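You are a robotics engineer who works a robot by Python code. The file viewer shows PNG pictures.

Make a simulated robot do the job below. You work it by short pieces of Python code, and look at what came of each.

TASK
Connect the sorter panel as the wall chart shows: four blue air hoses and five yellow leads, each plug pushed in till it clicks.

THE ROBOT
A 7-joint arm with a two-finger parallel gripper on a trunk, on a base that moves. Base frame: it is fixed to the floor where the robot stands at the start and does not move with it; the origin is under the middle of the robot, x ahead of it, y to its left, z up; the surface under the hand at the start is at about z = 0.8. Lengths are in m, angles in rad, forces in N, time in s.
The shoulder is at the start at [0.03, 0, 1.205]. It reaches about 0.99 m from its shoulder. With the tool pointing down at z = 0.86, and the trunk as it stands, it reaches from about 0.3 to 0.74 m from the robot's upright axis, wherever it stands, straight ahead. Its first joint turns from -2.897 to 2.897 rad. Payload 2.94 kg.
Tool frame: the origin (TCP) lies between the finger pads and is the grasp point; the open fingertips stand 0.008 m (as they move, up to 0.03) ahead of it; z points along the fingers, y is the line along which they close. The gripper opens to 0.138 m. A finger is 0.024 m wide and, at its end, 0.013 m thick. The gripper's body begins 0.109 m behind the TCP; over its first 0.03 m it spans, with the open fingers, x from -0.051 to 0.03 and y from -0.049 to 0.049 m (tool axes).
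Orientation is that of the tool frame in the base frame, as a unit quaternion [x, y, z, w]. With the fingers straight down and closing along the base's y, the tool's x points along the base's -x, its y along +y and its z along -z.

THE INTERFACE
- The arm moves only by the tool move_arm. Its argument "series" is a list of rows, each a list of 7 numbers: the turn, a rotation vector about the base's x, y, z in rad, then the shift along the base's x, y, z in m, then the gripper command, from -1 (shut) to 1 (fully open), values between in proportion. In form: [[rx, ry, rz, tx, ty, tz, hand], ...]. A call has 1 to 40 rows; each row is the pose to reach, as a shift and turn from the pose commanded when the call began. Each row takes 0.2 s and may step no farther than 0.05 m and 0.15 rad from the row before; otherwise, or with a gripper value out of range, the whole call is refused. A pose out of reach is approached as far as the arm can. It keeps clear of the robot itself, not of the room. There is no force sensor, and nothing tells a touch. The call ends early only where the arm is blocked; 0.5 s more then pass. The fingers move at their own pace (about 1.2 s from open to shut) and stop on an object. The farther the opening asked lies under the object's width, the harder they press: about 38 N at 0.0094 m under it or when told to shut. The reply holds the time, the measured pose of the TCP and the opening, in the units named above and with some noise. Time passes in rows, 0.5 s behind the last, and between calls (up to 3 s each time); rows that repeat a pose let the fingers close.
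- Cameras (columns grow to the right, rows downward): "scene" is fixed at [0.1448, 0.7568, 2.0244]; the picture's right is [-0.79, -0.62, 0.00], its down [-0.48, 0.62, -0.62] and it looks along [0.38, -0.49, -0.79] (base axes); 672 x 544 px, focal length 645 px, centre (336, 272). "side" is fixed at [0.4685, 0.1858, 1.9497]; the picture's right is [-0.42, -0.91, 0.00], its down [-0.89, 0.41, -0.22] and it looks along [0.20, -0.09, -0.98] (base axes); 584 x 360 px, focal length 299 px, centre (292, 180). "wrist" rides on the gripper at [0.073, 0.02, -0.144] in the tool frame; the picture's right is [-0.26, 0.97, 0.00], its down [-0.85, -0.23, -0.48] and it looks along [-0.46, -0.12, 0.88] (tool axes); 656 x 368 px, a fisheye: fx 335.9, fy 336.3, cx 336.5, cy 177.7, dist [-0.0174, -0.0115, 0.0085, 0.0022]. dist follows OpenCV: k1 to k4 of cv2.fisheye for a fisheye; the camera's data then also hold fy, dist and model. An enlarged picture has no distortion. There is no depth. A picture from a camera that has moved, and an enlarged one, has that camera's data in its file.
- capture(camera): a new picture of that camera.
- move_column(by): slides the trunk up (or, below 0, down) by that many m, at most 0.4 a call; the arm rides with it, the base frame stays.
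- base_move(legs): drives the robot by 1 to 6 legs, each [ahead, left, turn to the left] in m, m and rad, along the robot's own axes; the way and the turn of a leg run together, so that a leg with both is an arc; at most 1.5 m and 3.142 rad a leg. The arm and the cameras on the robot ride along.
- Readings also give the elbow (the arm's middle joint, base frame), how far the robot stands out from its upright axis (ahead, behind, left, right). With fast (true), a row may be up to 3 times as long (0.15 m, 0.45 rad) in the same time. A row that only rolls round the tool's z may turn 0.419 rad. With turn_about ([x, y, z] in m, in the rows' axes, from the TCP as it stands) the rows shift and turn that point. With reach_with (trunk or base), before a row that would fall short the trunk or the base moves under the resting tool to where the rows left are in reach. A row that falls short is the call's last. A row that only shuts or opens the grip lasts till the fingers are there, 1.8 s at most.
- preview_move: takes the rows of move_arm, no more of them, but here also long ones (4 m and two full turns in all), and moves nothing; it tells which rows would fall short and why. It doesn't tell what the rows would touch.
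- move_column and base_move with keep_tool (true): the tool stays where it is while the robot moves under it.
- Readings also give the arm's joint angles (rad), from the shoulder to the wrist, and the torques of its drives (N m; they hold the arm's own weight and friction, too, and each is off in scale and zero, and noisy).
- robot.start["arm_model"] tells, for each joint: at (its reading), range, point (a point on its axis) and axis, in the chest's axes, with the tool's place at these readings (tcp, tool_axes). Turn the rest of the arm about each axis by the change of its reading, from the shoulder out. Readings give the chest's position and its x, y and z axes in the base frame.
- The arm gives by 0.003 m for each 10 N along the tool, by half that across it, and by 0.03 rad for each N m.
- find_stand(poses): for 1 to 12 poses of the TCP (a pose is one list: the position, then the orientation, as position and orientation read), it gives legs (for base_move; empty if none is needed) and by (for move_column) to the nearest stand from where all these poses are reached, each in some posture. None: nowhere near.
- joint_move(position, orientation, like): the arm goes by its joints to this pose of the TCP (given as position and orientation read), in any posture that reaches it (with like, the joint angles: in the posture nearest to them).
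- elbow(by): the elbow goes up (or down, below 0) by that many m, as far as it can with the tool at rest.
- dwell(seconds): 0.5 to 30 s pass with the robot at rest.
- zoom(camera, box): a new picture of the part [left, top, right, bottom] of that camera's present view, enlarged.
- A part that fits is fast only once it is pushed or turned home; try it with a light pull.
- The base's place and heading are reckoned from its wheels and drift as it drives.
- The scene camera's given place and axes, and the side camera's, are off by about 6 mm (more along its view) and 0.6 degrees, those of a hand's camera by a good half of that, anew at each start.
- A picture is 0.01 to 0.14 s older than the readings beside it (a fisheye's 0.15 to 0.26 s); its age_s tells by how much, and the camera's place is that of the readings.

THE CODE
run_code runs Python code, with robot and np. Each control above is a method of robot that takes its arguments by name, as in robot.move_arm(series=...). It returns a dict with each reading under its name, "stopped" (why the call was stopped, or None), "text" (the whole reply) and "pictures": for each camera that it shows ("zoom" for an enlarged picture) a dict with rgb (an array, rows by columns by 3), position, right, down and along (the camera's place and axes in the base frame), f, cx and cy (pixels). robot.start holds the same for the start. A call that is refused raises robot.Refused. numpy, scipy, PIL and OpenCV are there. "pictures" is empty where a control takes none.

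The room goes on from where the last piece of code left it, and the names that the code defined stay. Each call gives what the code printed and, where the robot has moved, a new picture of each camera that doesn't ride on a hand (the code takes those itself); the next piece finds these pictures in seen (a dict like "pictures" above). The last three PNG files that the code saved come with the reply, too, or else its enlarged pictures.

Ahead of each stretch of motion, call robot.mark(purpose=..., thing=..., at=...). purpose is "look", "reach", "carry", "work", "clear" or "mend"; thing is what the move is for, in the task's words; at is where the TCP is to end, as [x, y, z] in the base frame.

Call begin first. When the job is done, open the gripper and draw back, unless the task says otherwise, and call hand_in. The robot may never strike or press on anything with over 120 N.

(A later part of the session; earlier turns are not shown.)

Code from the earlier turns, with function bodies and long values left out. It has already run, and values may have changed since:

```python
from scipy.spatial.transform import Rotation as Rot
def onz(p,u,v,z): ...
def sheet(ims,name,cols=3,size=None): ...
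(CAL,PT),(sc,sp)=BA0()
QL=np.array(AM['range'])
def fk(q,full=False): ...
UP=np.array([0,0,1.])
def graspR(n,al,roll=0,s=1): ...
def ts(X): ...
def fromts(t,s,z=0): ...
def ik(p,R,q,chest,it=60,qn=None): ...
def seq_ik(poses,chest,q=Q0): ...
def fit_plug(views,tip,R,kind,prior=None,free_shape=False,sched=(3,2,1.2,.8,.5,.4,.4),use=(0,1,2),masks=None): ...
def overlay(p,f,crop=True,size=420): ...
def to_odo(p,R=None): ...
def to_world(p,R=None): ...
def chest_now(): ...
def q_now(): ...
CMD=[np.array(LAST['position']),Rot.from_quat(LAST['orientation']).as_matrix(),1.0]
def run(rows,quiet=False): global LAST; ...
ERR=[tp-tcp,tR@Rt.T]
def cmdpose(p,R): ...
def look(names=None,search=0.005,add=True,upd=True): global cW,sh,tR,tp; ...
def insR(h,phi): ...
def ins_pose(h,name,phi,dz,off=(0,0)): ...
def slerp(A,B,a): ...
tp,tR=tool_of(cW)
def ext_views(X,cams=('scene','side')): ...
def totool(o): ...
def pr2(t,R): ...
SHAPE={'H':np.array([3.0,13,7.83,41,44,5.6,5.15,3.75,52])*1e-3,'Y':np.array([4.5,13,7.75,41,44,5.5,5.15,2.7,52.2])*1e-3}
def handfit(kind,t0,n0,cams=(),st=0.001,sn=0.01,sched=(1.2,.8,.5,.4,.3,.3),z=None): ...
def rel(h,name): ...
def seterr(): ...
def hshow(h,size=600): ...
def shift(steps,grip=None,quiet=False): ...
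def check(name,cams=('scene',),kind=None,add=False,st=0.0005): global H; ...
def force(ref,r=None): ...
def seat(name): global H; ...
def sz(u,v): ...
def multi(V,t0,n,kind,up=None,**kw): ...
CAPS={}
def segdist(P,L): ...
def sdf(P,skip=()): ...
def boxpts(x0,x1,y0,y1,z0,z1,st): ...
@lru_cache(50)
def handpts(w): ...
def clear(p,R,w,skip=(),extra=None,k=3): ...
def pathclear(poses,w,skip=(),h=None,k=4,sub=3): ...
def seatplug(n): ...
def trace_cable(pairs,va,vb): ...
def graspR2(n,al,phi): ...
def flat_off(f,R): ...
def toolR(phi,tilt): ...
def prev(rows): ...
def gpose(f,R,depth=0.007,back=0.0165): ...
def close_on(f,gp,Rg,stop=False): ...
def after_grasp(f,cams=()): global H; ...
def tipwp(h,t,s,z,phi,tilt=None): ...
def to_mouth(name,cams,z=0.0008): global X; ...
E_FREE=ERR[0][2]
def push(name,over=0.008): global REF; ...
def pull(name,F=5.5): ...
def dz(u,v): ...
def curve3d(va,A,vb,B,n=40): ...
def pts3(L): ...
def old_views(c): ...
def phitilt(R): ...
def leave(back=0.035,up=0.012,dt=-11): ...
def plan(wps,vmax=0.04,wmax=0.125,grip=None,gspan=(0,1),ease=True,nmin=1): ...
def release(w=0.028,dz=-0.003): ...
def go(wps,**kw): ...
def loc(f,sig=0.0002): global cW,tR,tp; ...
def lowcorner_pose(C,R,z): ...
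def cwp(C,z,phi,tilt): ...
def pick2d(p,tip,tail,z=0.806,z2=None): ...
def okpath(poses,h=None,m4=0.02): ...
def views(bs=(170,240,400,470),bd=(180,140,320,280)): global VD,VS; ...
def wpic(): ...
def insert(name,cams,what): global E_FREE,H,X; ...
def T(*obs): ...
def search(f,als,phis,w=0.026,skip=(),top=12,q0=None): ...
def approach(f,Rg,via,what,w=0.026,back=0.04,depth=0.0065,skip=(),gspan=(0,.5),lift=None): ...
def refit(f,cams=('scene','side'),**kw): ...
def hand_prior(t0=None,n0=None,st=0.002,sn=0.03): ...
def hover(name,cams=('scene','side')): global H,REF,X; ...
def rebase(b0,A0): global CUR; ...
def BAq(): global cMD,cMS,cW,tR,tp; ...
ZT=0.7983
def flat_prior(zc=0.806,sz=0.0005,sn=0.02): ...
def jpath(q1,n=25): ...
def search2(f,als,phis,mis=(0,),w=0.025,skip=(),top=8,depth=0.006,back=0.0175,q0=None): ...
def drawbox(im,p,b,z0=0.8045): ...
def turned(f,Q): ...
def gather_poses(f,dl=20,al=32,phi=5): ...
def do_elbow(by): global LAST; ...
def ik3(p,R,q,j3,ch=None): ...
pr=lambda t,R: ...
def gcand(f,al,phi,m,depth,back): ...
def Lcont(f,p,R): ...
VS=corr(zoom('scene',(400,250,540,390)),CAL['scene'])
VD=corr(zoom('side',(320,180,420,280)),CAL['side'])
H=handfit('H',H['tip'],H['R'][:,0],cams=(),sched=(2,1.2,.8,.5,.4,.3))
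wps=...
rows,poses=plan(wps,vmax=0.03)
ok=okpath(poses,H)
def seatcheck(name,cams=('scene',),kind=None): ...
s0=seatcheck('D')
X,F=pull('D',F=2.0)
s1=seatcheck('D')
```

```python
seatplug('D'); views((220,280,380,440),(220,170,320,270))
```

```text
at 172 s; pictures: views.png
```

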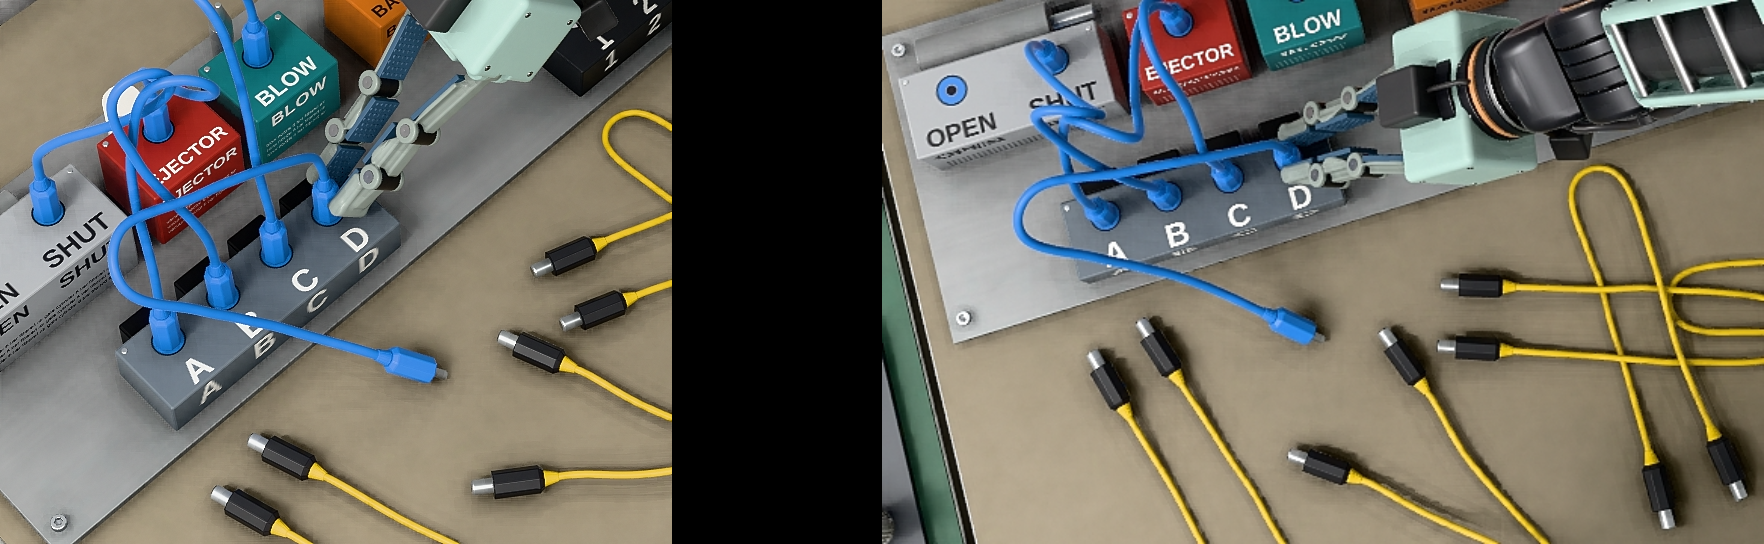

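```python
tl=T((VS,(378,356)),(VD,dz(1267,315))); tt=T((VS,(447,376)),(VD,dz(1325,340))); n=(tt-tl)/np.linalg.norm(tt-tl); print(np.linalg.norm(tt-tl))
f5=multi(ext_views(tl+0.026*n),tt,n,'H',sched=(3,2,1.2,.8,.5,.4),prior=lambda t,R:np.r_[(t[2]-ZT-0.0025)/0.001]); hshow(f5,500)
c4=curve3d(VS,[(325,180),(316,160),(290,160),(240,174),(180,196),(135,220),(116,255),(125,290),(165,307),(230,318),(300,334),(378,356)],VD,[dz(*p) for p in [(1285,150),(1270,148),(1230,152),(1150,160),(1080,171),(1035,188),(1018,220),(1035,248),(1090,257),(1150,270),(1210,293),(1267,315)]]); pts3(c4); CAPS['c4']=(c4,0.0035)
Hn=dict(tip=np.array([0.0145,0.001,0.0515]),R=np.array([[0.68,0,-0.733],[0,1,0],[0.733,0,0.68]]))
for phi in range(-10,71,10):
    p,R=ins_pose(Hn,'OPEN',phi,-0.013); q,e=seq_ik([(p,R)],chest_now(),np.array([-0.8,1.1,0,1.5,0.8,-1,0]))[-1]; print(phi,q.round(2),round(e,4),clear(p,R,0.026,('c4',),k=3))
```

```text
pt [0.5424 0.3418] 0.8301 [0.0013 0.0013]
  pt [0.5158 0.3099] 0.7988 [0.0003 0.0003]
0.05196710608426501
 plug tip t,s [0.5163 0.3108] z 0.8004 n t,s [-0.528 -0.611] nz -0.59 q [0.6, 0.49]
[(639, 298, 880), (639, 312, 911), (640, 337, 932), (642, 362, 944), (646, 383, 951), (648, 408, 959), (647, 431, 963), (643, 446, 962), (626, 458, 964), (612, 453, 947), (604, 437, 927), (595, 416, 905), (583, 396, 884), (572, 380, 870), (557, 362, 852), (544, 344, 833)]
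-10 [-0.82  0.94 -0.04  1.72  1.21 -0.42 -0.66] 0.0 [(-14.5, 'c2', 'body'), (5.0, 'OS', 'finger'), (6.4, 'c1', 'body')]
0 [-0.83  0.98  0.02  1.62  1.54 -0.55 -0.85] 0.0 [(1.5, 'c2', 'body'), (5.0, 'OS', 'finger'), (26.8, 'c1', 'body')]
10 [-0.84  1.03  0.06  1.49  1.78 -0.7  -0.95] 0.0 [(5.0, 'OS', 'finger'), (19.4, 'c2', 'body'), (34.8, 'cyl', 'finger')]
20 [-0.86  1.1   0.08  1.33  1.96 -0.86 -1.  ] 0.0 [(5.0, 'OS', 'finger'), (31.4, 'cyl', 'finger'), (37.0, 'c2', 'body')]
30 [-0.87  1.19  0.09  1.13  2.11 -1.02 -1.03] 0.0 [(5.0, 'OS', 'finger'), (28.3, 'cyl', 'finger'), (39.8, 'PSHUT', 'finger')]
40 [-0.89  1.3   0.08  0.88  2.23 -1.2  -1.06] 0.0 [(5.0, 'OS', 'finger'), (25.7, 'cyl', 'finger'), (42.6, 'PSHUT', 'finger')]
50 [-0.9   1.51  0.07  0.45  2.34 -1.45 -1.13] 0.0 [(5.0, 'OS', 'finger'), (23.8, 'cyl', 'finger'), (46.1, 'PSHUT', 'finger')]
60 [-0.89  1.56  0.09  0.33  2.38 -1.58 -1.06] 0.0278 [(5.0, 'OS', 'finger'), (22.7, 'cyl', 'finger'), (50.0, 'c2', 'finger')]
70 [-0.86  1.53  0.15  0.37  2.39 -1.65 -0.92] 0.0561 [(5.0, 'OS', 'finger'), (22.4, 'cyl', 'finger'), (54.0, 'c2', 'finger')]
at 172 s; pictures: sheet.png
```

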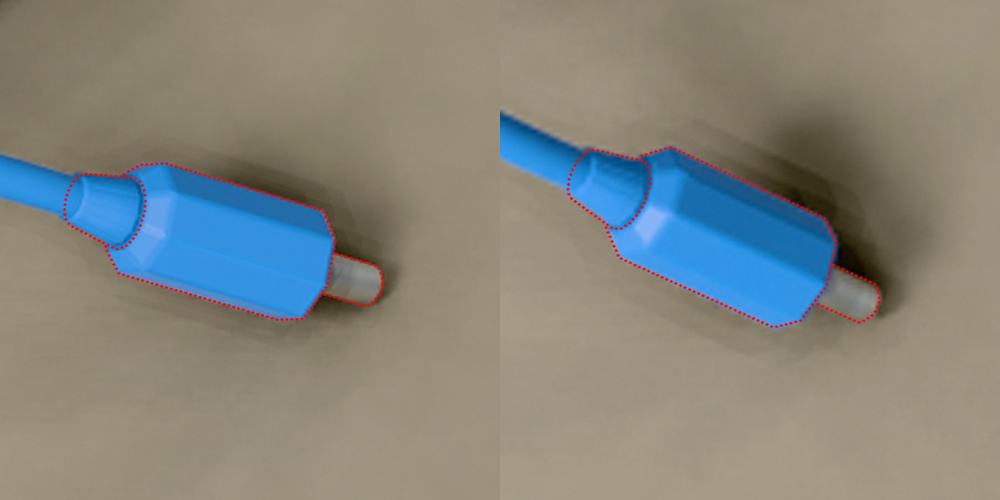

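```python
CAPS['c4']=(c4[:-2],0.0035)
for al in (40,44):
  for ro in (-45,-30,-15,0,15,30,45):
    Rg=graspR(f5['R'][:,0],np.radians(al),roll=np.radians(ro)); gp=gpose(f5,Rg,0.0065,0.0172)
    q,e=seq_ik([(gp,Rg)],chest_now(),np.array([-0.3,0.7,0,2.0,0,0.6,-1.0]))[-1]
    print(al,ro,'flat',round(flat_off(f5,Rg)),'lean',ts(-Rg[:,2]).round(2),'x',ts(Rg[:,0]).round(2),q.round(2),round(e,4),clear(gp,Rg,0.028,(),k=3))
```

```text
40 -45 flat 21 lean [ 0.57 -0.03] x [-0.14 -0.99] [-0.33  1.09  0.07  1.49  0.21  1.13 -1.17] 0.0 [(-39.7, 'c3', 'wrist'), (-11.9, 'c4', 'link'), (-0.5, 'c1', 'wrist')]
40 -30 flat -9 lean [0.43 0.01] x [-0.3  -0.94] [-0.4   0.98  0.05  1.66  0.18  0.92 -0.91] 0.0 [(-30.3, 'c3', 'wrist'), (-7.3, 'c1', 'wrist'), (-2.3, 'c4', 'body')]
40 -15 flat 6 lean [0.29 0.08] x [-0.47 -0.85] [-0.53  0.89 -0.02  1.79  0.13  0.76 -0.62] 0.0 [(0.5, 'c1', 'wrist'), (2.3, 'c3', 'body'), (11.0, 'table', 'finger')]
40 0 flat 21 lean [0.16 0.18] x [-0.63 -0.74] [-0.68  0.86 -0.08  1.86  0.02  0.66 -0.24] 0.0 [(16.3, 'table', 'finger'), (22.7, 'c2', 'box'), (24.1, 'c1', 'wrist')]
40 15 flat -9 lean [0.04 0.3 ] x [-0.77 -0.59] [-0.85  0.87 -0.16  1.88 -0.13  0.65  0.18] 0.0 [(11.0, 'table', 'finger'), (28.4, 'c2', 'box'), (32.1, 'c4', 'box')]
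40 30 flat 6 lean [-0.05  0.43] x [-0.88 -0.44] [-0.98  0.92 -0.19  1.83 -0.27  0.72  0.59] 0.0 [(6.4, 'table', 'finger'), (30.3, 'c4', 'box'), (34.7, 'c2', 'box')]
40 45 flat 21 lean [-0.12  0.56] x [-0.96 -0.28] [-1.02  1.   -0.15  1.73 -0.42  0.88  0.97] 0.0 [(2.7, 'table', 'finger'), (28.0, 'c4', 'box'), (41.7, 'c2', 'box')]
44 -45 flat 21 lean [ 0.56 -0.1 ] x [-0.18 -0.98] [-0.29  1.07  0.08  1.54  0.26  1.08 -1.22] 0.0 [(-20.4, 'c3', 'wrist'), (-12.7, 'c4', 'link'), (3.4, 'table', 'finger')]
44 -30 flat -9 lean [ 0.41 -0.06] x [-0.33 -0.94] [-0.35  0.95  0.07  1.72  0.22  0.85 -0.97] 0.0 [(-15.4, 'c3', 'wrist'), (-3.8, 'c4', 'body'), (7.1, 'table', 'finger')]
44 -15 flat 6 lean [0.26 0.02] x [-0.49 -0.86] [-0.48  0.86  0.01  1.85  0.16  0.67 -0.66] 0.0 [(11.7, 'table', 'finger'), (12.8, 'c3', 'body'), (15.6, 'c1', 'wrist')]
44 0 flat 21 lean [0.11 0.13] x [-0.64 -0.75] [-0.67  0.82 -0.09  1.93  0.05  0.56 -0.28] 0.0 [(17.0, 'table', 'finger'), (33.4, 'c2', 'box'), (35.1, 'plate', 'finger')]
44 15 flat -9 lean [-0.02  0.26] x [-0.78 -0.61] [-0.88  0.84 -0.19  1.95 -0.12  0.54  0.18] 0.0 [(11.7, 'table', 'finger'), (38.8, 'c2', 'box'), (39.4, 'plate', 'finger')]
44 30 flat 6 lean [-0.12  0.4 ] x [-0.88 -0.47] [-1.04  0.9  -0.24  1.9  -0.28  0.62  0.62] 0.0 [(7.1, 'table', 'finger'), (41.2, 'c4', 'box'), (45.2, 'c2', 'box')]
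44 45 flat 21 lean [-0.18  0.54] x [-0.95 -0.32] [-1.11  0.99 -0.22  1.8  -0.42  0.79  1.  ] 0.0 [(3.4, 'table', 'finger'), (39.2, 'c4', 'box'), (51.4, 'plate', 'finger')]
at 172 s; pictures: none, as the robot has not moved
```

```python
Rg=graspR(f5['R'][:,0],np.radians(42),roll=np.radians(20))
l=leave(back=0.035,up=0.015,dt=-8); via=[l,(fromts(0.565,0.255,0.915),toolR(-55,8))]
rows,ok=approach(f5,Rg,via,'second plug of the D hose',w=0.028,back=0.035,depth=0.0065,skip=('PD',))
if ok:
    release(0.028,dz=-0.002); l=leave(back=0.035,up=0.015,dt=-8); via[0]=l
    rows,ok=approach(f5,Rg,via,'second plug of the D hose',w=0.028,back=0.035,depth=0.0065,skip=('PD',))
    run(rows); look(add=False); wpic(); g=refit(f5,cams=('scene',),prior=lambda t,R:np.r_[(t[2]-ZT-0.0025)/0.001]); hshow(g,600); g_=loc(f5)
```

```text
at grasp [(9.8, 'table', 'finger'), (35.5, 'c2', 'box'), (36.9, 'c4', 'box')] flat -4
 clear [(8.6, 'MA', 'finger', 0), (15.2, 'valves', 'finger', 0), (18.1, 'c4', 'finger', 0), (37.2, 'PC', 'finger', 0)]
 rows 14 end J [-1.35  1.05 -0.74  1.9   0.63  0.7  -0.33] margin [1.47 1.01 1.77 0.31 1.69 1.23 0.4 ] err 0.0 max step 0.3
 at grasp [(9.8, 'table', 'finger'), (35.5, 'c2', 'box'), (36.9, 'c4', 'box')] flat -4
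 clear [(6.6, 'MA', 'finger', 0), (13.5, 'valves', 'finger', 0), (19.1, 'c4', 'finger', 0), (36.4, 'plate', 'finger', 0)]
 rows 14 end J [-1.35  1.05 -0.74  1.9   0.63  0.71 -0.32] margin [1.47 1.01 1.77 0.32 1.69 1.23 0.4 ] err 0.0 max step 0.3
t 176.2 rows 13 err mm [-2.1  0.1  2.9] rot [ 0.002 -0.004  0.001] w 0.0287 J [-1.4   0.98 -0.79  1.91  0.58  0.77 -0.29] tau [1.2, -15.52, -7.0, -1.34, -0.42, 0.38, 0.05] chest z 1.2048
shot 66 BARRIER(5.3,-5.7) COLOUR(5.7,-7.2) n1(3.6,-6.6) n2(3.7,-7.3) n3(4.0,-7.9)
 pnp [3.3 0.1 0.6 0.7 1.5 2. ] cost 12.0 true-cmd [0.2 2.4 0.8] [ 2.9 -3.3  1.4]
 moved [ 0.4 -0.1 -0.8] n [ 0.001  0.001 -0.002] [0.62, 0.39]
 seen minus known [ 0.2  0.1 -0.2] [0.59]
at 176 s; pictures: scene, side, w.png, sheet.png
```

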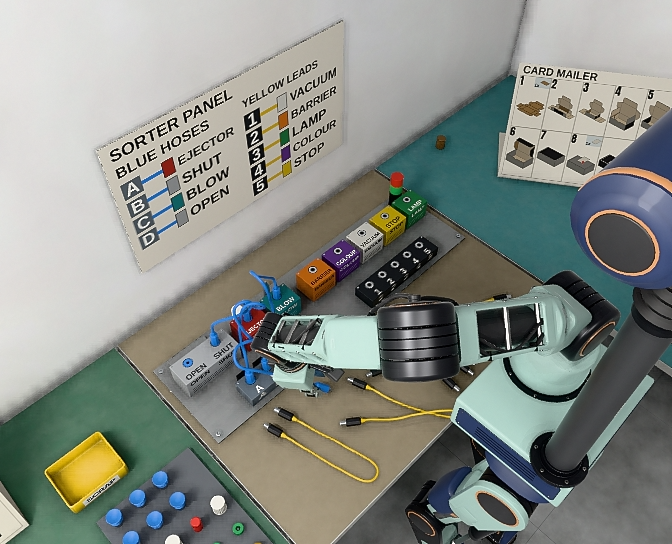

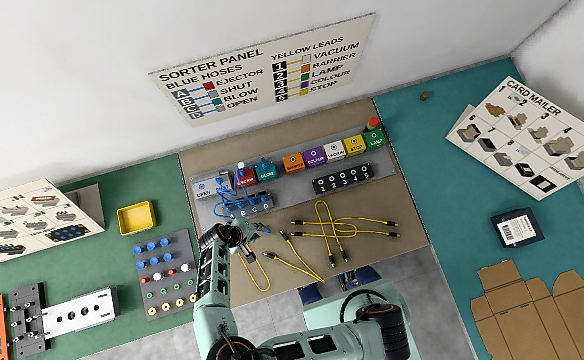

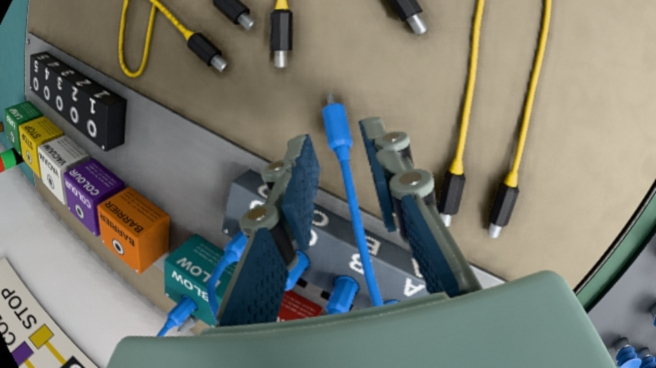

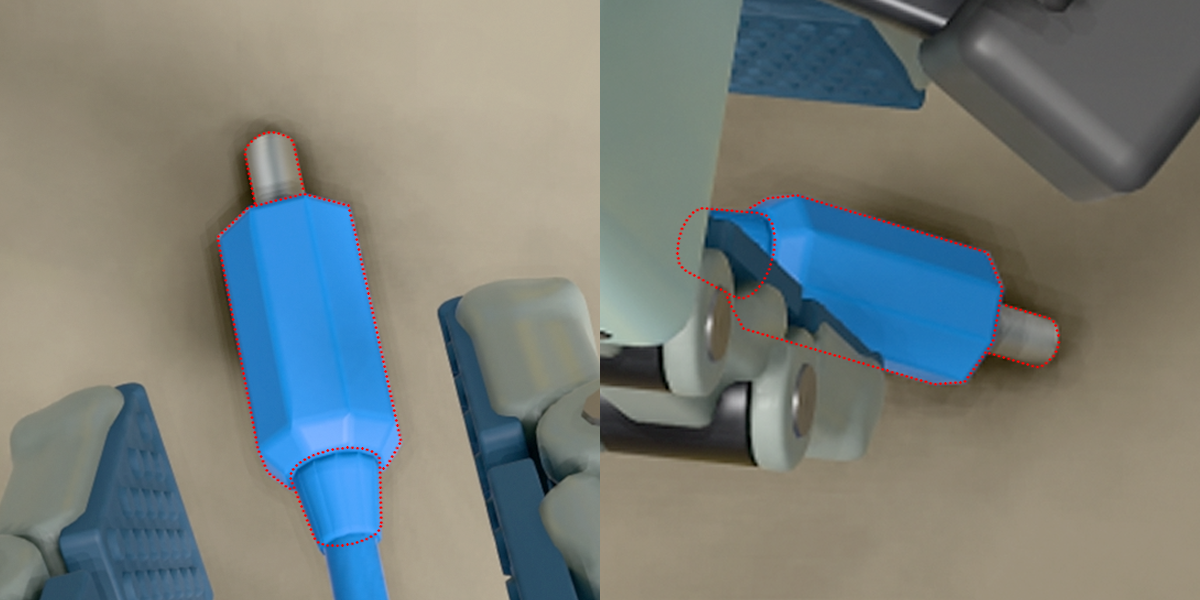

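```python
gp=gpose(g,Rg,0.007,0.0172); close_on(g,gp,Rg); H=after_grasp(g,cams=('scene',)); hshow(H,600)
tO,sO=ts(PT['OPEN'])
wps=[tipwp(H,0.53,0.36,0.845,-20,5),tipwp(H,0.56,0.46,0.875,5,22),tipwp(H,0.63,0.515,0.89,18,35),tipwp(H,0.72,0.512,0.885,20),ins_pose(H,'OPEN',20,0.009)]
wps[0]=(wps[0][0],slerp(tR,insR(H,10),0.25)); wps[0]=(fromts(0.528,0.35,0.84)-wps[0][1]@H['tip'],wps[0][1])
rows,poses=plan(wps); ok=okpath(poses,H); pathclear(poses,0.016,('c4','table'),H); prev(rows)
```

```text
t 177.9 rows 5 err mm [ 0.5 -0.   1.9] rot [ 0.005 -0.007  0.002] w 0.0156 J [-1.34  1.04 -0.73  1.91  0.62  0.69 -0.32] tau [1.25, -15.73, -6.36, -1.71, -0.33, 0.17, -0.05] chest z 1.2048
shot 67 BARRIER(-0.1,-1.0) COLOUR(-0.2,-0.6) VACUUM(-0.1,-0.1) n1(0.5,-0.9) n2(0.4,-0.8) n3(0.5,-0.6) n4(0.5,-0.3) n5(0.6,-0.0)
 pnp [ 2.1  0.5 -1.   0.5 -0.9  0.8] cost 7.7 true-cmd [1.  1.8 1.4] [ 5.2 -6.6  3.5]
 before closing: grip point [-4.2  2.1 28.6] n [0.671 0.002 0.741]
 expected tip [15.89  1.1  50.85] 42.1
 hand: tip [16.19  1.58 49.56] alpha 42.1 ny 0.011 q [0.37, 0.28] front gap 4.0 low depth 8.2
 rows 16 end J [-1.52  1.49 -1.23  1.34  0.81  0.71  0.92] margin [1.11 0.56 1.33 0.56 1.96 1.29 2.08] err 0.0 max step 0.19
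 tip [(518, 316, 807), (527, 349, 836), (539, 390, 852), (551, 433, 865), (579, 474, 879), (634, 510, 888), (711, 511, 883), (748, 504, 870)]
 clear [(9.5, 'OS', 'plug', 15), (32.6, 'cyl', 'plug', 15), (32.9, 'c2', 'body', 14), (42.3, 'PSHUT', 'finger', 15)]
 preview: every row is in reach
at 178 s; pictures: scene, side, sheet.png
```

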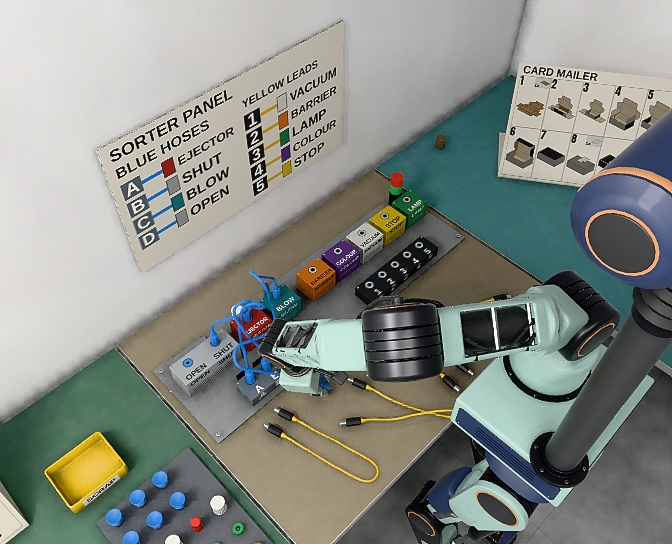

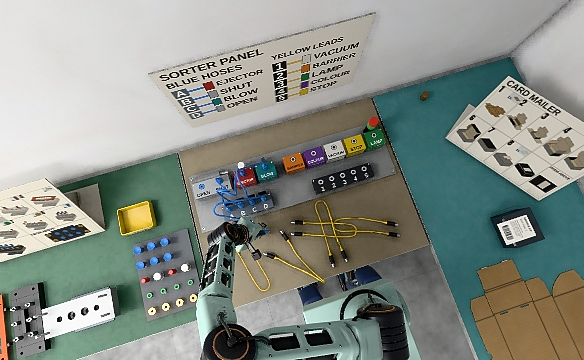

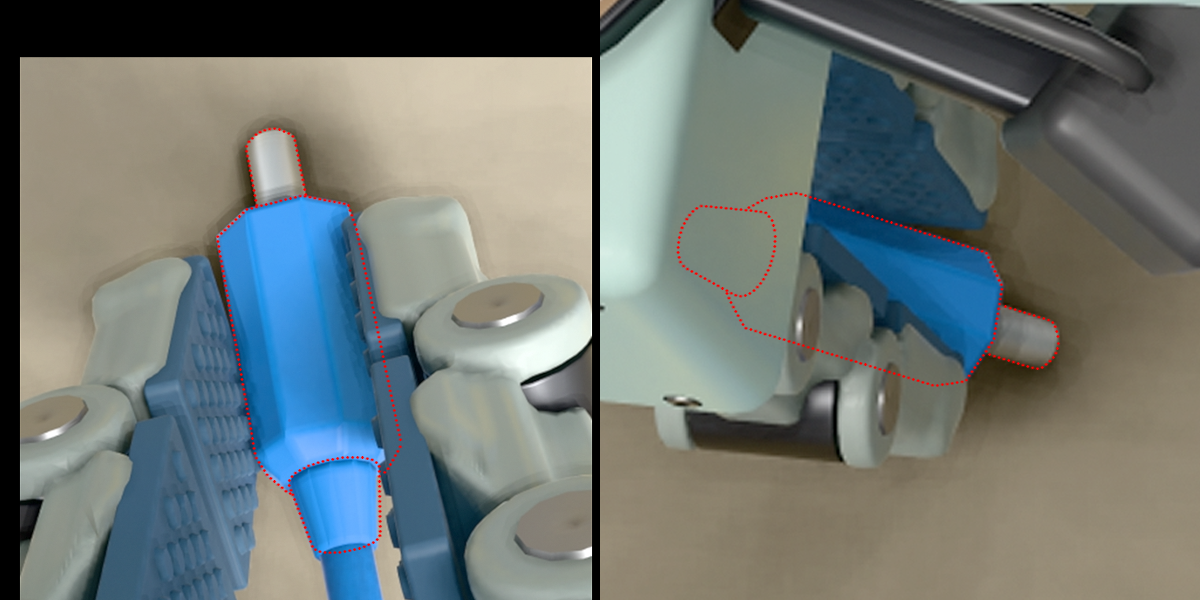

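```python
print(np.linalg.norm(np.diff(c4,axis=0),axis=1).sum())
rows,poses=plan(wps,vmax=0.035)
robot.mark(purpose='carry',thing='second plug of the D hose to socket OPEN',at=list(map(float,to_odo(wps[-1][0]))))
run(rows); hover('OPEN'); views((160,260,340,420),(180,150,290,240))
```

```text
0.3979007206491219
t 181.4 rows 16 err mm [ 1.7 -0.6  1.9] rot [ 0.003 -0.008  0.   ] w 0.0156 J [-1.52  1.48 -1.22  1.35  0.79  0.69  0.93] tau [1.04, -19.83, -10.95, -0.41, -0.64, -0.72, -0.07] chest z 1.2044
shot 68 OPEN(0.8,-1.7) n1(0.1,-1.0)
 pnp [ 1.  -0.8 -0.7  0.3  0.1 -1.2] cost 2.5 true-cmd [1.4 1.  0. ] [ 4.1 -6.1 -0.4]
 hand: tip [16.28  1.45 49.91] alpha 42.7 ny 0.008 q [0.42, nan, 0.18] front gap 4.2 low depth 7.6
 tip-socket t,s [1.6 1.2] z 8.8 axis [-0.006  0.006]
at 182 s; pictures: scene, side, w.png, sheet.png, views.png
```

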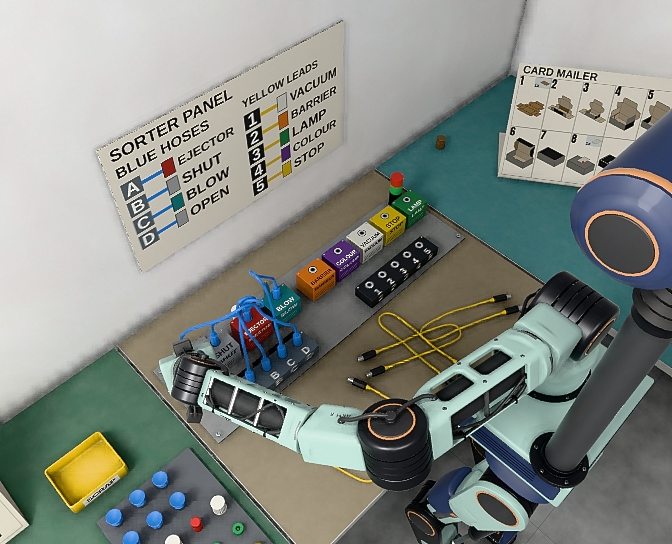

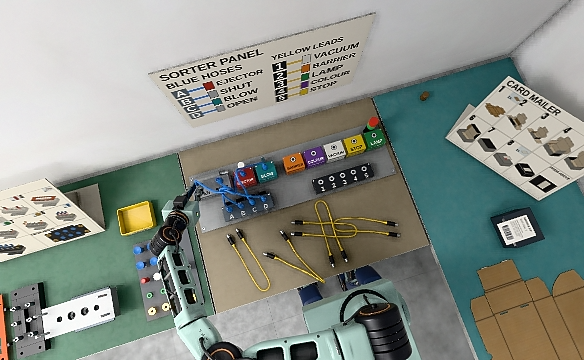

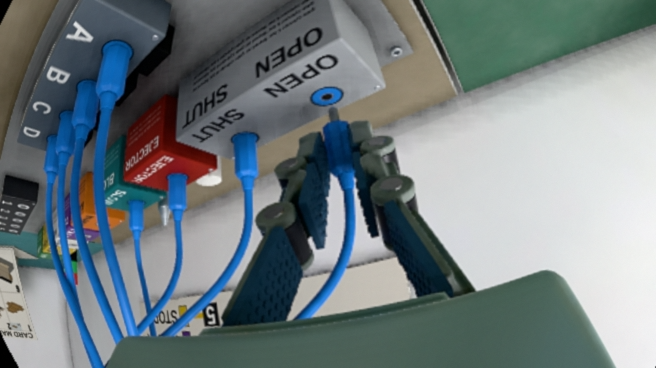

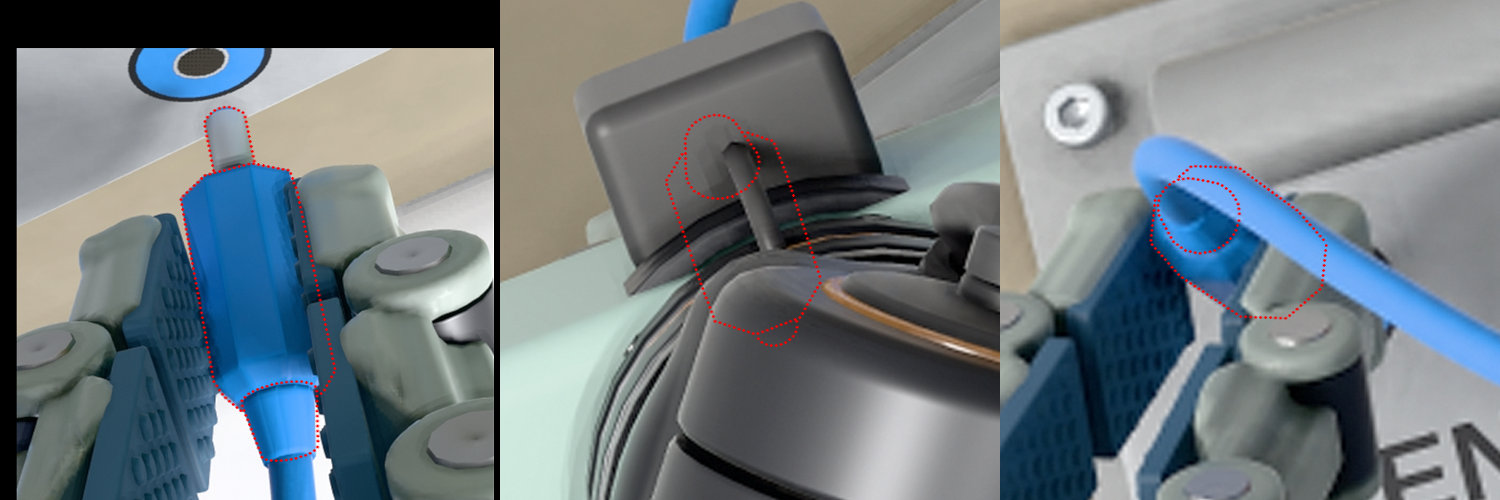

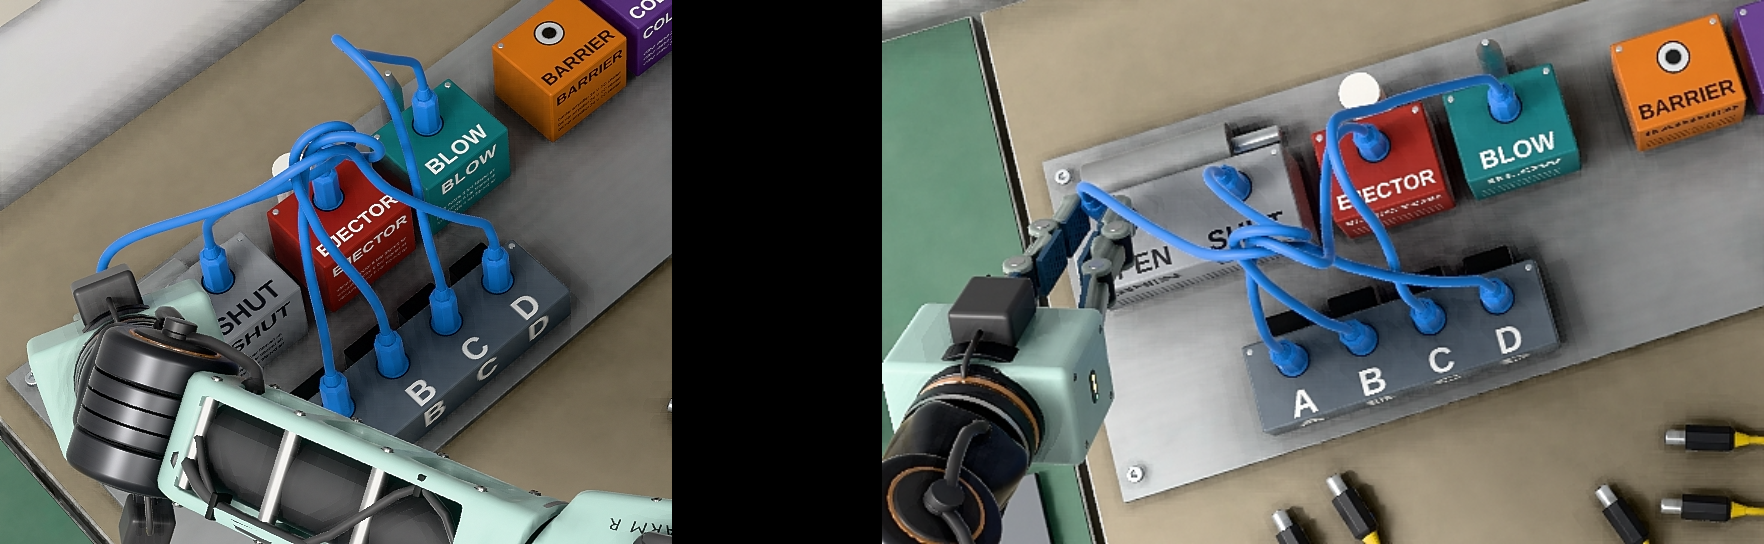

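```python
import warnings; warnings.filterwarnings('ignore')
def insert(name,cams,what):
    global X,E_FREE,H
    X=tp+tR@H['tip']-PT[name]
    robot.mark(purpose='work',thing='push the %s plug into socket %s'%(what,name[1:] if name[0]=='n' else name),at=list(map(float,CMD[0]-X-0.013*UP)))
    X=to_mouth(name,cams); E_FREE=ERR[0][2]; keep=[overlay(v,H,size=480) for v in H['vs']]; done=False
    if np.linalg.norm(X[:2])<0.0016:
        X,F=push(name); keep.append(overlay(H['vs'][0],H,size=480))
        if X[2]<-0.0126 and np.linalg.norm(X[:2])<0.003:
            X,F=pull(name,F=2.0); done=X[2]<-0.0124; keep[-1]=overlay(H['vs'][1],H,size=480)
    sheet(keep,'sheet',cols=len(keep)); print('SEATED' if done else 'NOT YET'); return done
done=insert('OPEN',('side',),'blue hose')
```

```text
t 182.5 rows 2 err mm [-0.2  0.   3.2] rot [ 0.003 -0.008  0.   ] w 0.0156 J [-1.52  1.49 -1.21  1.36  0.8   0.68  0.94] tau [1.37, -19.36, -11.0, -1.25, -0.64, -0.65, -0.08] chest z 1.2044
shot 69 OPEN(1.0,-0.2) n1(1.3,3.0)
 pnp [ 0.1 -0.3 -1.1 -0.2 -1.5 -1.4] cost 2.3 true-cmd [0.8 1.  0.1] [ 3.1 -5.2 -1.7]
 hand: tip [16.46  1.53 49.42] alpha 42.9 ny 0.009 q [0.33, 0.12] front gap 3.9 low depth 8.0
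 tip-socket t,s [-0.99  0.13] z 1.14 axis [-0.01   0.007]
t 184.3 rows 7 err mm [-0.6  0.2  9.1] rot [-0.004 -0.016  0.003] w 0.0156 J [-1.52  1.54 -1.22  1.33  0.82  0.68  0.95] tau [1.46, -13.46, -4.65, -0.23, 0.62, 0.61, 0.13] chest z 1.2035
 force on hand t,s,z [-1.3  0.3 12.8]
shot 70 n1(0.2,-2.3)
 pnp [ 0.  -0.2  0.1  0.3  0.1  0.4] cost 0.1 true-cmd [0.5 0.1 8.2] [ -4.9 -17.9  -0.9]
 tip-socket t,s [ 0.4  -1.21] z -12.83 axis [0.004 0.   ]
t 185.0 rows 2 err mm [-0.3 -1.5 -1.1] rot [-0.    -0.002  0.001] w 0.0156 J [-1.52  1.52 -1.21  1.34  0.82  0.68  0.93] tau [0.87, -21.8, -13.92, -0.61, -1.2, -0.89, -0.11] chest z 1.2021
 force on hand t,s,z [ 1.9  0.9 -6.4]
shot 71 n1(1.1,-5.2)
 pnp [-0.1 -0.6 -0.1  0.7 -0.3  1.1] cost 0.9 true-cmd [ 1.  -0.7 -3.6] [-0.6 -1.3 -0.4]
 tip-socket t,s [ 0.21 -1.84] z -13.17 axis [-0.013  0.002]
SEATED
at 185 s; pictures: scene, side, sheet.png
```

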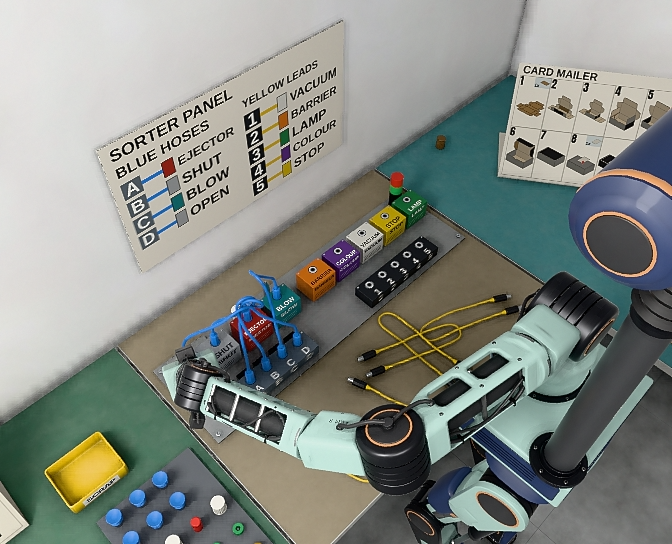

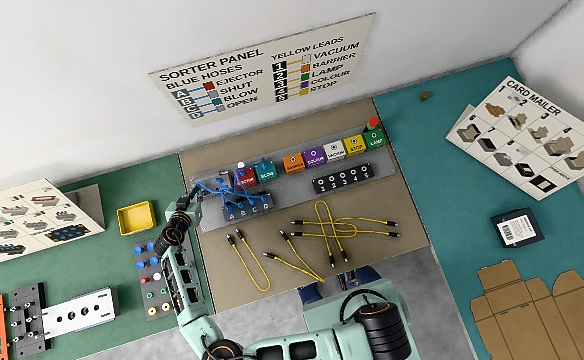

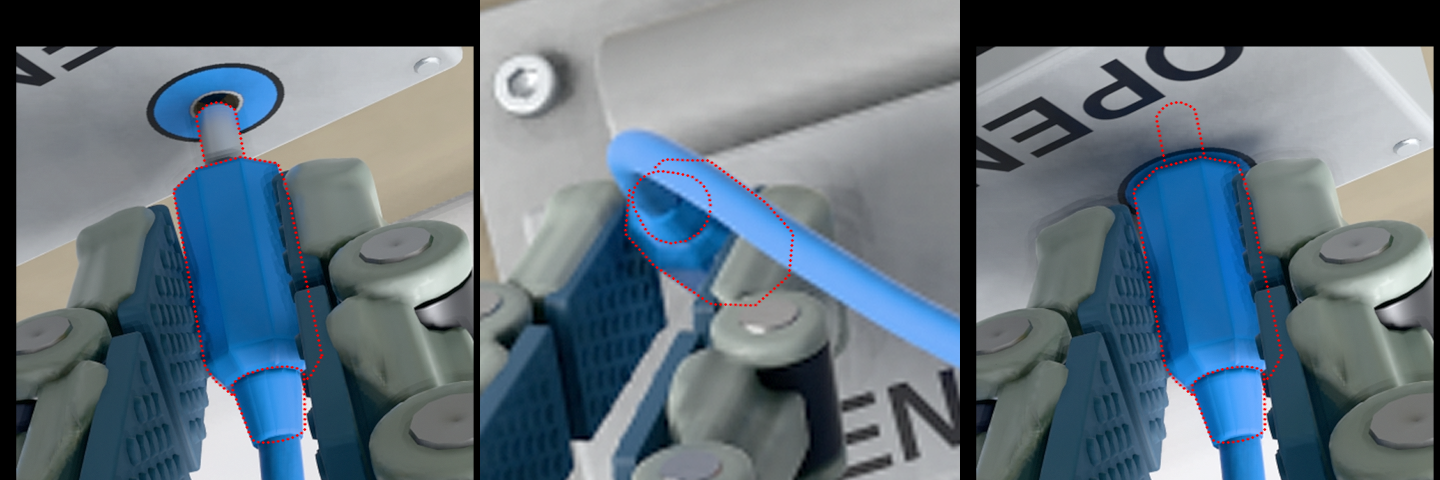

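```python
seatplug('OPEN'); views((240,390,400,500),(215,215,335,295)); print([k for k in PT if k[0]=='Y'], SHAPE)
```

```text
['Y1a', 'Y1b', 'Y2a', 'Y2b', 'Y3a', 'Y3b', 'Y4a', 'Y4b', 'Y5a', 'Y5b'] {'H': array([0.003 , 0.0132, 0.0078, 0.0409, 0.0439, 0.0057, 0.0051, 0.0038, 0.0517]), 'Y': array([0.0045, 0.013 , 0.0077, 0.041 , 0.044 , 0.0055, 0.0052, 0.0027, 0.0522])}
at 185 s; pictures: views.png
```

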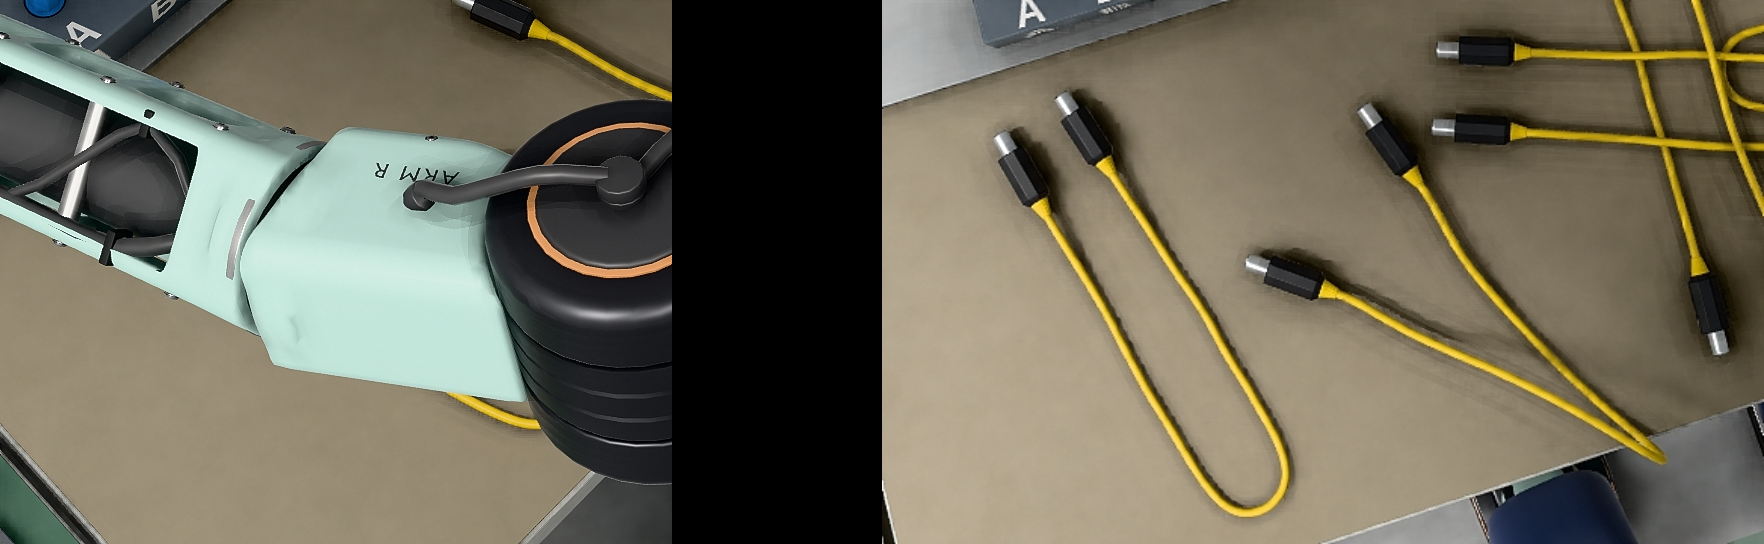

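```python
t0,n0=pick2d(VD,dz(1063,93),dz(1112,172))
y1=multi(ext_views(t0-0.026*n0,('side',)),t0,n0,'Y',prior=flat_prior(),sched=(3,2,1.2,.8,.5,.4)); hshow(y1,500)
CAPS['c4']=(np.array([fromts(*p) for p in [(.639,.297,.875),(.64,.32,.94),(.645,.37,.99),(.65,.41,1.01),(.68,.45,1.0),(.73,.495,.96),(.749,.503,.90)]]),0.006)
Rg=graspR(y1['R'][:,0],np.radians(43)); print(np.round(phitilt(Rg)[:2]))
l=leave(back=0.04,up=0.015,dt=-4); via=[l,(fromts(0.60,0.50,0.905),toolR(8,40))]
rows,ok=approach(y1,Rg,via,'right plug of the first yellow lead',w=0.026,back=0.035,depth=0.006,skip=('POPEN',)); prev(rows)
```

```text
length 51.9
 plug tip t,s [0.5659 0.4289] z 0.8036 n t,s [0.946 0.313] nz -0.083 q [0.56]
[162. -42.]
 at grasp [(2.6, 'table', 'finger'), (34.1, 'plate', 'finger'), (46.0, 'MA', 'finger')] flat -6
 clear [(8.3, 'c4', 'finger', 0), (10.0, 'OS', 'finger', 0), (28.5, 'table', 'finger', 25), (33.3, 'c2', 'body', 1)]
 rows 30 end J [-1.99  1.43 -0.91  2.33  2.86  0.6   1.76] margin [0.81 0.58 1.36 0.14 0.   1.31 1.24] err 0.0001 max step 0.22
 preview: every row is in reach
at 185 s; pictures: scene, side, sheet.png
```

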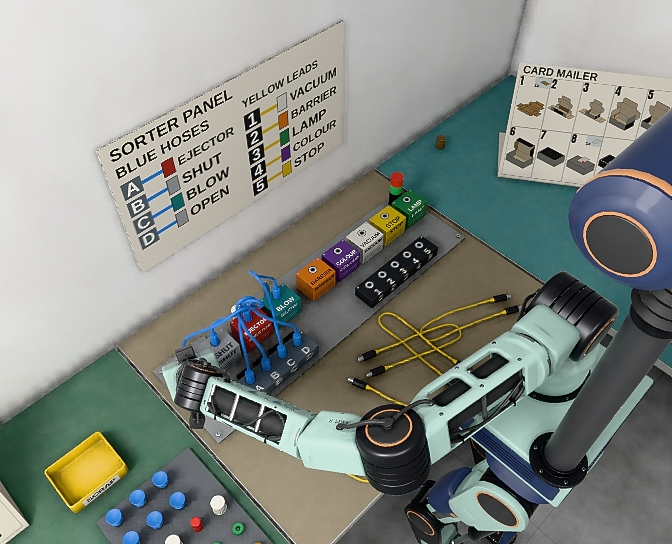

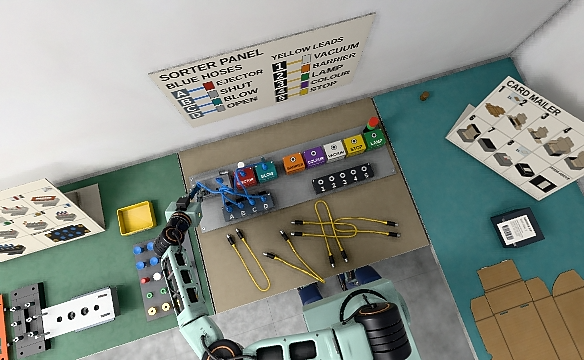

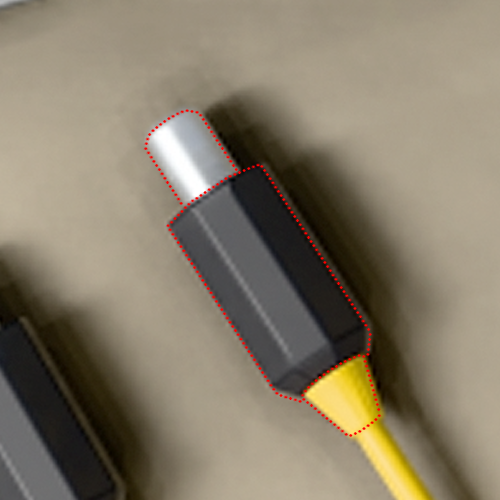

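```python
def dense(p0,R0,wps,dl=0.03,dr=0.12):
    out=[]; P=[(p0,R0)]+list(wps)
    for (a,Ra),(b,Rb) in zip(P,P[1:]):
        n=int(max(np.linalg.norm(b-a)/dl,Rot.from_matrix(Rb@Ra.T).magnitude()/dr))+1
        out+=[(a+(b-a)*x,slerp(Ra,Rb,x)) for x in np.arange(1,n+1)/n]
    return out
def simq(poses,q,ch=None):
    ch=ch or chest_now(); out=[np.r_[q,0]]
    for p,R in poses: q,e=ik(p,R,q,ch,it=20); out.append(np.r_[q,e])
    S=np.array(out); m=np.minimum(S[:,:7]-QL[:,0],QL[:,1]-S[:,:7]).min(0)
    return dict(q=S[-1,:7],m=m,err=S[:,7].max(),step=np.abs(np.diff(S[:,:7],axis=0)).max(),S=S,travel=np.abs(np.diff(S[:,:7],axis=0)).sum())
def show(r,tag=''): print(tag,'q',r['q'].round(2),'minm',r['m'].min().round(2),'J%d'%(r['m'].argmin()+1),'err',round(r['err'],4),'step',round(r['step'],2),'travel',round(r['travel'],1))
gp=gpose(y1,Rg,0.006,0.0172); pc,Rc=to_world(CMD[0],CMD[1])
Hy=dict(tip=np.array([0.015,0.001,0.051]),R=np.array([[0.68,0,-0.733],[0,1,0],[0.733,0,0.68]]))
def rolled(phi,tilt,roll): return toolR(phi,tilt)@Rot.from_rotvec([0,0,np.radians(roll)]).as_matrix()
for name,mid in [('+ direct',[rolled(0,40,60),rolled(-10,42,120)]),('- direct',[rolled(0,40,-70),rolled(-10,42,-140)])]:
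    via=[l,(fromts(0.59,0.50,0.905),mid[0]),(fromts(0.54,0.45,0.89),mid[1]),(gp-0.035*Rg[:,2],Rg),(gp,Rg)]
    r=simq(dense(pc,Rc,via),q_now()); show(r,name); print(r['S'][::4,:7].round(2))
```

```text
+ direct q [-1.99  1.43 -0.91  2.33  2.86  0.6   1.76] minm 0.0 J5 err 0.0003 step 0.23 travel 7.4
[[-1.52  1.52 -1.21  1.34  0.82  0.68  0.93]
 [-1.67  1.39 -1.18  1.57  0.93  0.63  1.01]
 [-1.84  1.3  -1.11  1.86  1.21  0.4   1.2 ]
 [-1.84  1.15 -0.96  2.05  1.67  0.17  1.14]
 [-1.98  1.25 -1.04  2.2   2.26  0.32  1.12]
 [-2.01  1.27 -1.    2.31  2.58  0.42  1.32]
 [-2.01  1.29 -0.91  2.4   2.86  0.53  1.56]]
- direct q [-2.04  1.5  -0.95  2.33 -0.36 -0.63 -1.24] minm 0.14 J4 err 0.0 step 0.1 travel 8.1
[[-1.52  1.52 -1.21  1.34  0.82  0.68  0.93]
 [-1.63  1.4  -1.15  1.49  0.78  0.64  0.69]
 [-1.7   1.29 -1.05  1.67  0.68  0.44  0.3 ]
 [-1.72  1.16 -0.93  1.83  0.52  0.24 -0.04]
 [-1.73  1.07 -0.84  1.95  0.32  0.1  -0.32]
 [-1.77  1.06 -0.83  2.06  0.11 -0.02 -0.54]
 [-1.83  1.07 -0.85  2.17 -0.09 -0.14 -0.74]
 [-1.91  1.14 -0.9   2.27 -0.27 -0.29 -0.94]
 [-2.04  1.32 -0.96  2.38 -0.36 -0.5  -1.13]
 [-2.04  1.5  -0.95  2.33 -0.36 -0.63 -1.24]]
at 185 s; pictures: none, as the robot has not moved
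```

```python
t0,n0=pick2d(VD,dz(1001,133),dz(1046,213))
y1=multi(ext_views(t0-0.026*n0,('side',)),t0,n0,'Y',prior=flat_prior(sn=0.01),sched=(3,2,1.2,.8,.5,.4)); hshow(y1,400)
Rg=graspR(y1['R'][:,0],np.radians(43)); gp=gpose(y1,Rg,0.006,0.0172); print(np.round(phitilt(Rg)[:2]))
via=[l,(fromts(0.60,0.52,0.91),rolled(0,38,-65)),(fromts(0.54,0.49,0.895),rolled(-8,40,-135)),(gp-0.035*Rg[:,2],Rg),(gp,Rg)]
r=simq(dense(pc,Rc,via),q_now()); show(r,'reach'); qg=r['q']
print('elbow',ts(chest_now()[0]+chest_now()[1]@fk(qg,True)[2][3]),(chest_now()[0]+chest_now()[1]@fk(qg,True)[2][3])[2])
for pe in (-50,-70):
  for nm,ws in [('a',[(0.53,0.45,0.90,-195,-25),(0.52,0.40,1.02,-170,0),(0.53,0.25,1.07,-120,15),(0.57,0.08,1.07,pe,32)]),
              ('b',[(0.53,0.45,0.90,-180,-25),(0.52,0.40,1.02,-130,-5),(0.53,0.25,1.07,-80,10),(0.57,0.08,1.07,pe,32)])]:
    wps=[tipwp(Hy,*w) for w in ws]+[ins_pose(Hy,'n2',pe,0.0)]
    r=simq(dense(gp,Rg,wps),qg); show(r,nm+str(pe)); print(r['S'][::5,:7].round(2))
```

```text
length 51.0
 plug tip t,s [0.5557 0.4667] z 0.8059 n t,s [0.964 0.265] nz -0.005 q [0.46]
[165. -47.]
reach q [-2.13  1.5  -0.93  2.23 -0.3  -0.41 -1.17] minm 0.25 J4 err 0.0 step 0.11 travel 7.8
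elbow [0.0241 0.4211] 1.2075568037151052
a-50 q [ 0.55  0.84 -0.13  2.12  1.47  0.85 -2.88] minm 0.12 J7 err 0.0 step 0.45 travel 15.4
[[-2.13  1.5  -0.93  2.23 -0.3  -0.41 -1.17]
 [-1.    0.44 -0.03  2.23 -0.88  0.31 -1.51]
 [-0.46  0.31  0.35  1.96 -0.13  0.9  -2.08]
 [-0.22  0.16  0.24  2.05  0.15  0.98 -2.04]
 [-0.01  0.06  0.07  2.14  0.36  1.01 -1.99]
 [ 0.16 -0.01 -0.1   2.27  0.58  0.93 -1.94]
 [ 0.3   0.07 -0.24  2.34  0.85  0.82 -2.02]
 [ 0.46  0.55 -0.18  2.27  1.33  0.81 -2.66]]
b-50 q [ 0.17  0.95 -0.56  2.12  1.65  1.17 -2.88] minm 0.12 J7 err 0.0 step 0.31 travel 14.8
[[-2.13  1.5  -0.93  2.23 -0.3  -0.41 -1.17]
 [-1.27  0.52 -0.25  2.14 -0.64  0.39 -1.37]
 [-0.99  0.37 -0.11  1.98 -0.19  0.77 -1.45]
 [-0.83  0.2  -0.2   2.04  0.05  0.88 -1.32]
 [-0.66  0.01 -0.36  2.17  0.2   0.89 -1.21]
 [-0.43 -0.09 -0.68  2.33  0.53  0.79 -1.63]
 [-0.18  0.35 -0.83  2.34  1.21  0.96 -2.41]
 [ 0.12  0.86 -0.6   2.17  1.6   1.15 -2.84]]
a-70 q [ 0.56  0.91 -0.11  1.87  1.06  0.97 -2.74] minm 0.26 J7 err 0.0 step 0.45 travel 14.2
[[-2.13  1.5  -0.93  2.23 -0.3  -0.41 -1.17]
 [-1.    0.44 -0.03  2.23 -0.88  0.31 -1.51]
 [-0.46  0.31  0.35  1.96 -0.13  0.9  -2.08]
 [-0.22  0.16  0.24  2.05  0.15  0.98 -2.04]
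 [ 0.02  0.07  0.05  2.13  0.38  1.04 -2.05]
 [ 0.27  0.1  -0.17  2.17  0.62  1.06 -2.12]
 [ 0.42  0.46 -0.19  2.12  0.9   0.98 -2.48]
 [ 0.56  0.91 -0.11  1.87  1.06  0.97 -2.74]]
b-70 q [ 0.24  0.99 -0.5   1.87  1.31  1.23 -2.86] minm 0.15 J7 err 0.0 step 0.31 travel 14.2
[[-2.13  1.5  -0.93  2.23 -0.3  -0.41 -1.17]
 [-1.27  0.52 -0.25  2.14 -0.64  0.39 -1.37]
 [-0.99  0.37 -0.11  1.98 -0.19  0.77 -1.45]
 [-0.83  0.2  -0.2   2.04  0.05  0.88 -1.32]
 [-0.66  0.01 -0.36  2.17  0.2   0.89 -1.21]
 [-0.37  0.03 -0.68  2.23  0.58  0.97 -1.93]
 [-0.05  0.46 -0.71  2.14  1.02  1.15 -2.54]
 [ 0.2   0.91 -0.53  1.93  1.28  1.21 -2.83]]
at 185 s; pictures: sheet.png
```

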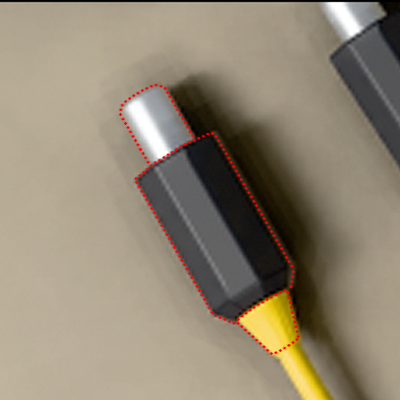

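```python
l=leave(back=0.04,up=0.015,dt=-4); via=[l,(fromts(0.60,0.52,0.91),rolled(0,38,-65)),(fromts(0.54,0.49,0.895),rolled(-8,40,-135))]
rows,poses=plan(via+[(gp-0.035*Rg[:,2],Rg),(gp,Rg)],wmax=0.145); pathclear(poses,0.028,('POPEN','table')); r=robot.preview_move(series=rows); print(len(rows),r['text'])
m=onz(seen['scene'] if 'scene' in seen else VS,560,452,np.array([1.0,1.05,1.1])[0]); print('mast',ts(m))
```

```text
 clear [(9.2, 'c4', 'finger', 0), (10.0, 'OS', 'finger', 0), (33.7, 'c2', 'body', 0), (36.5, 'PSHUT', 'finger', 0)]
30 every row is in reach
mast [0.0898 0.2043]
at 185 s; pictures: scene, side
```

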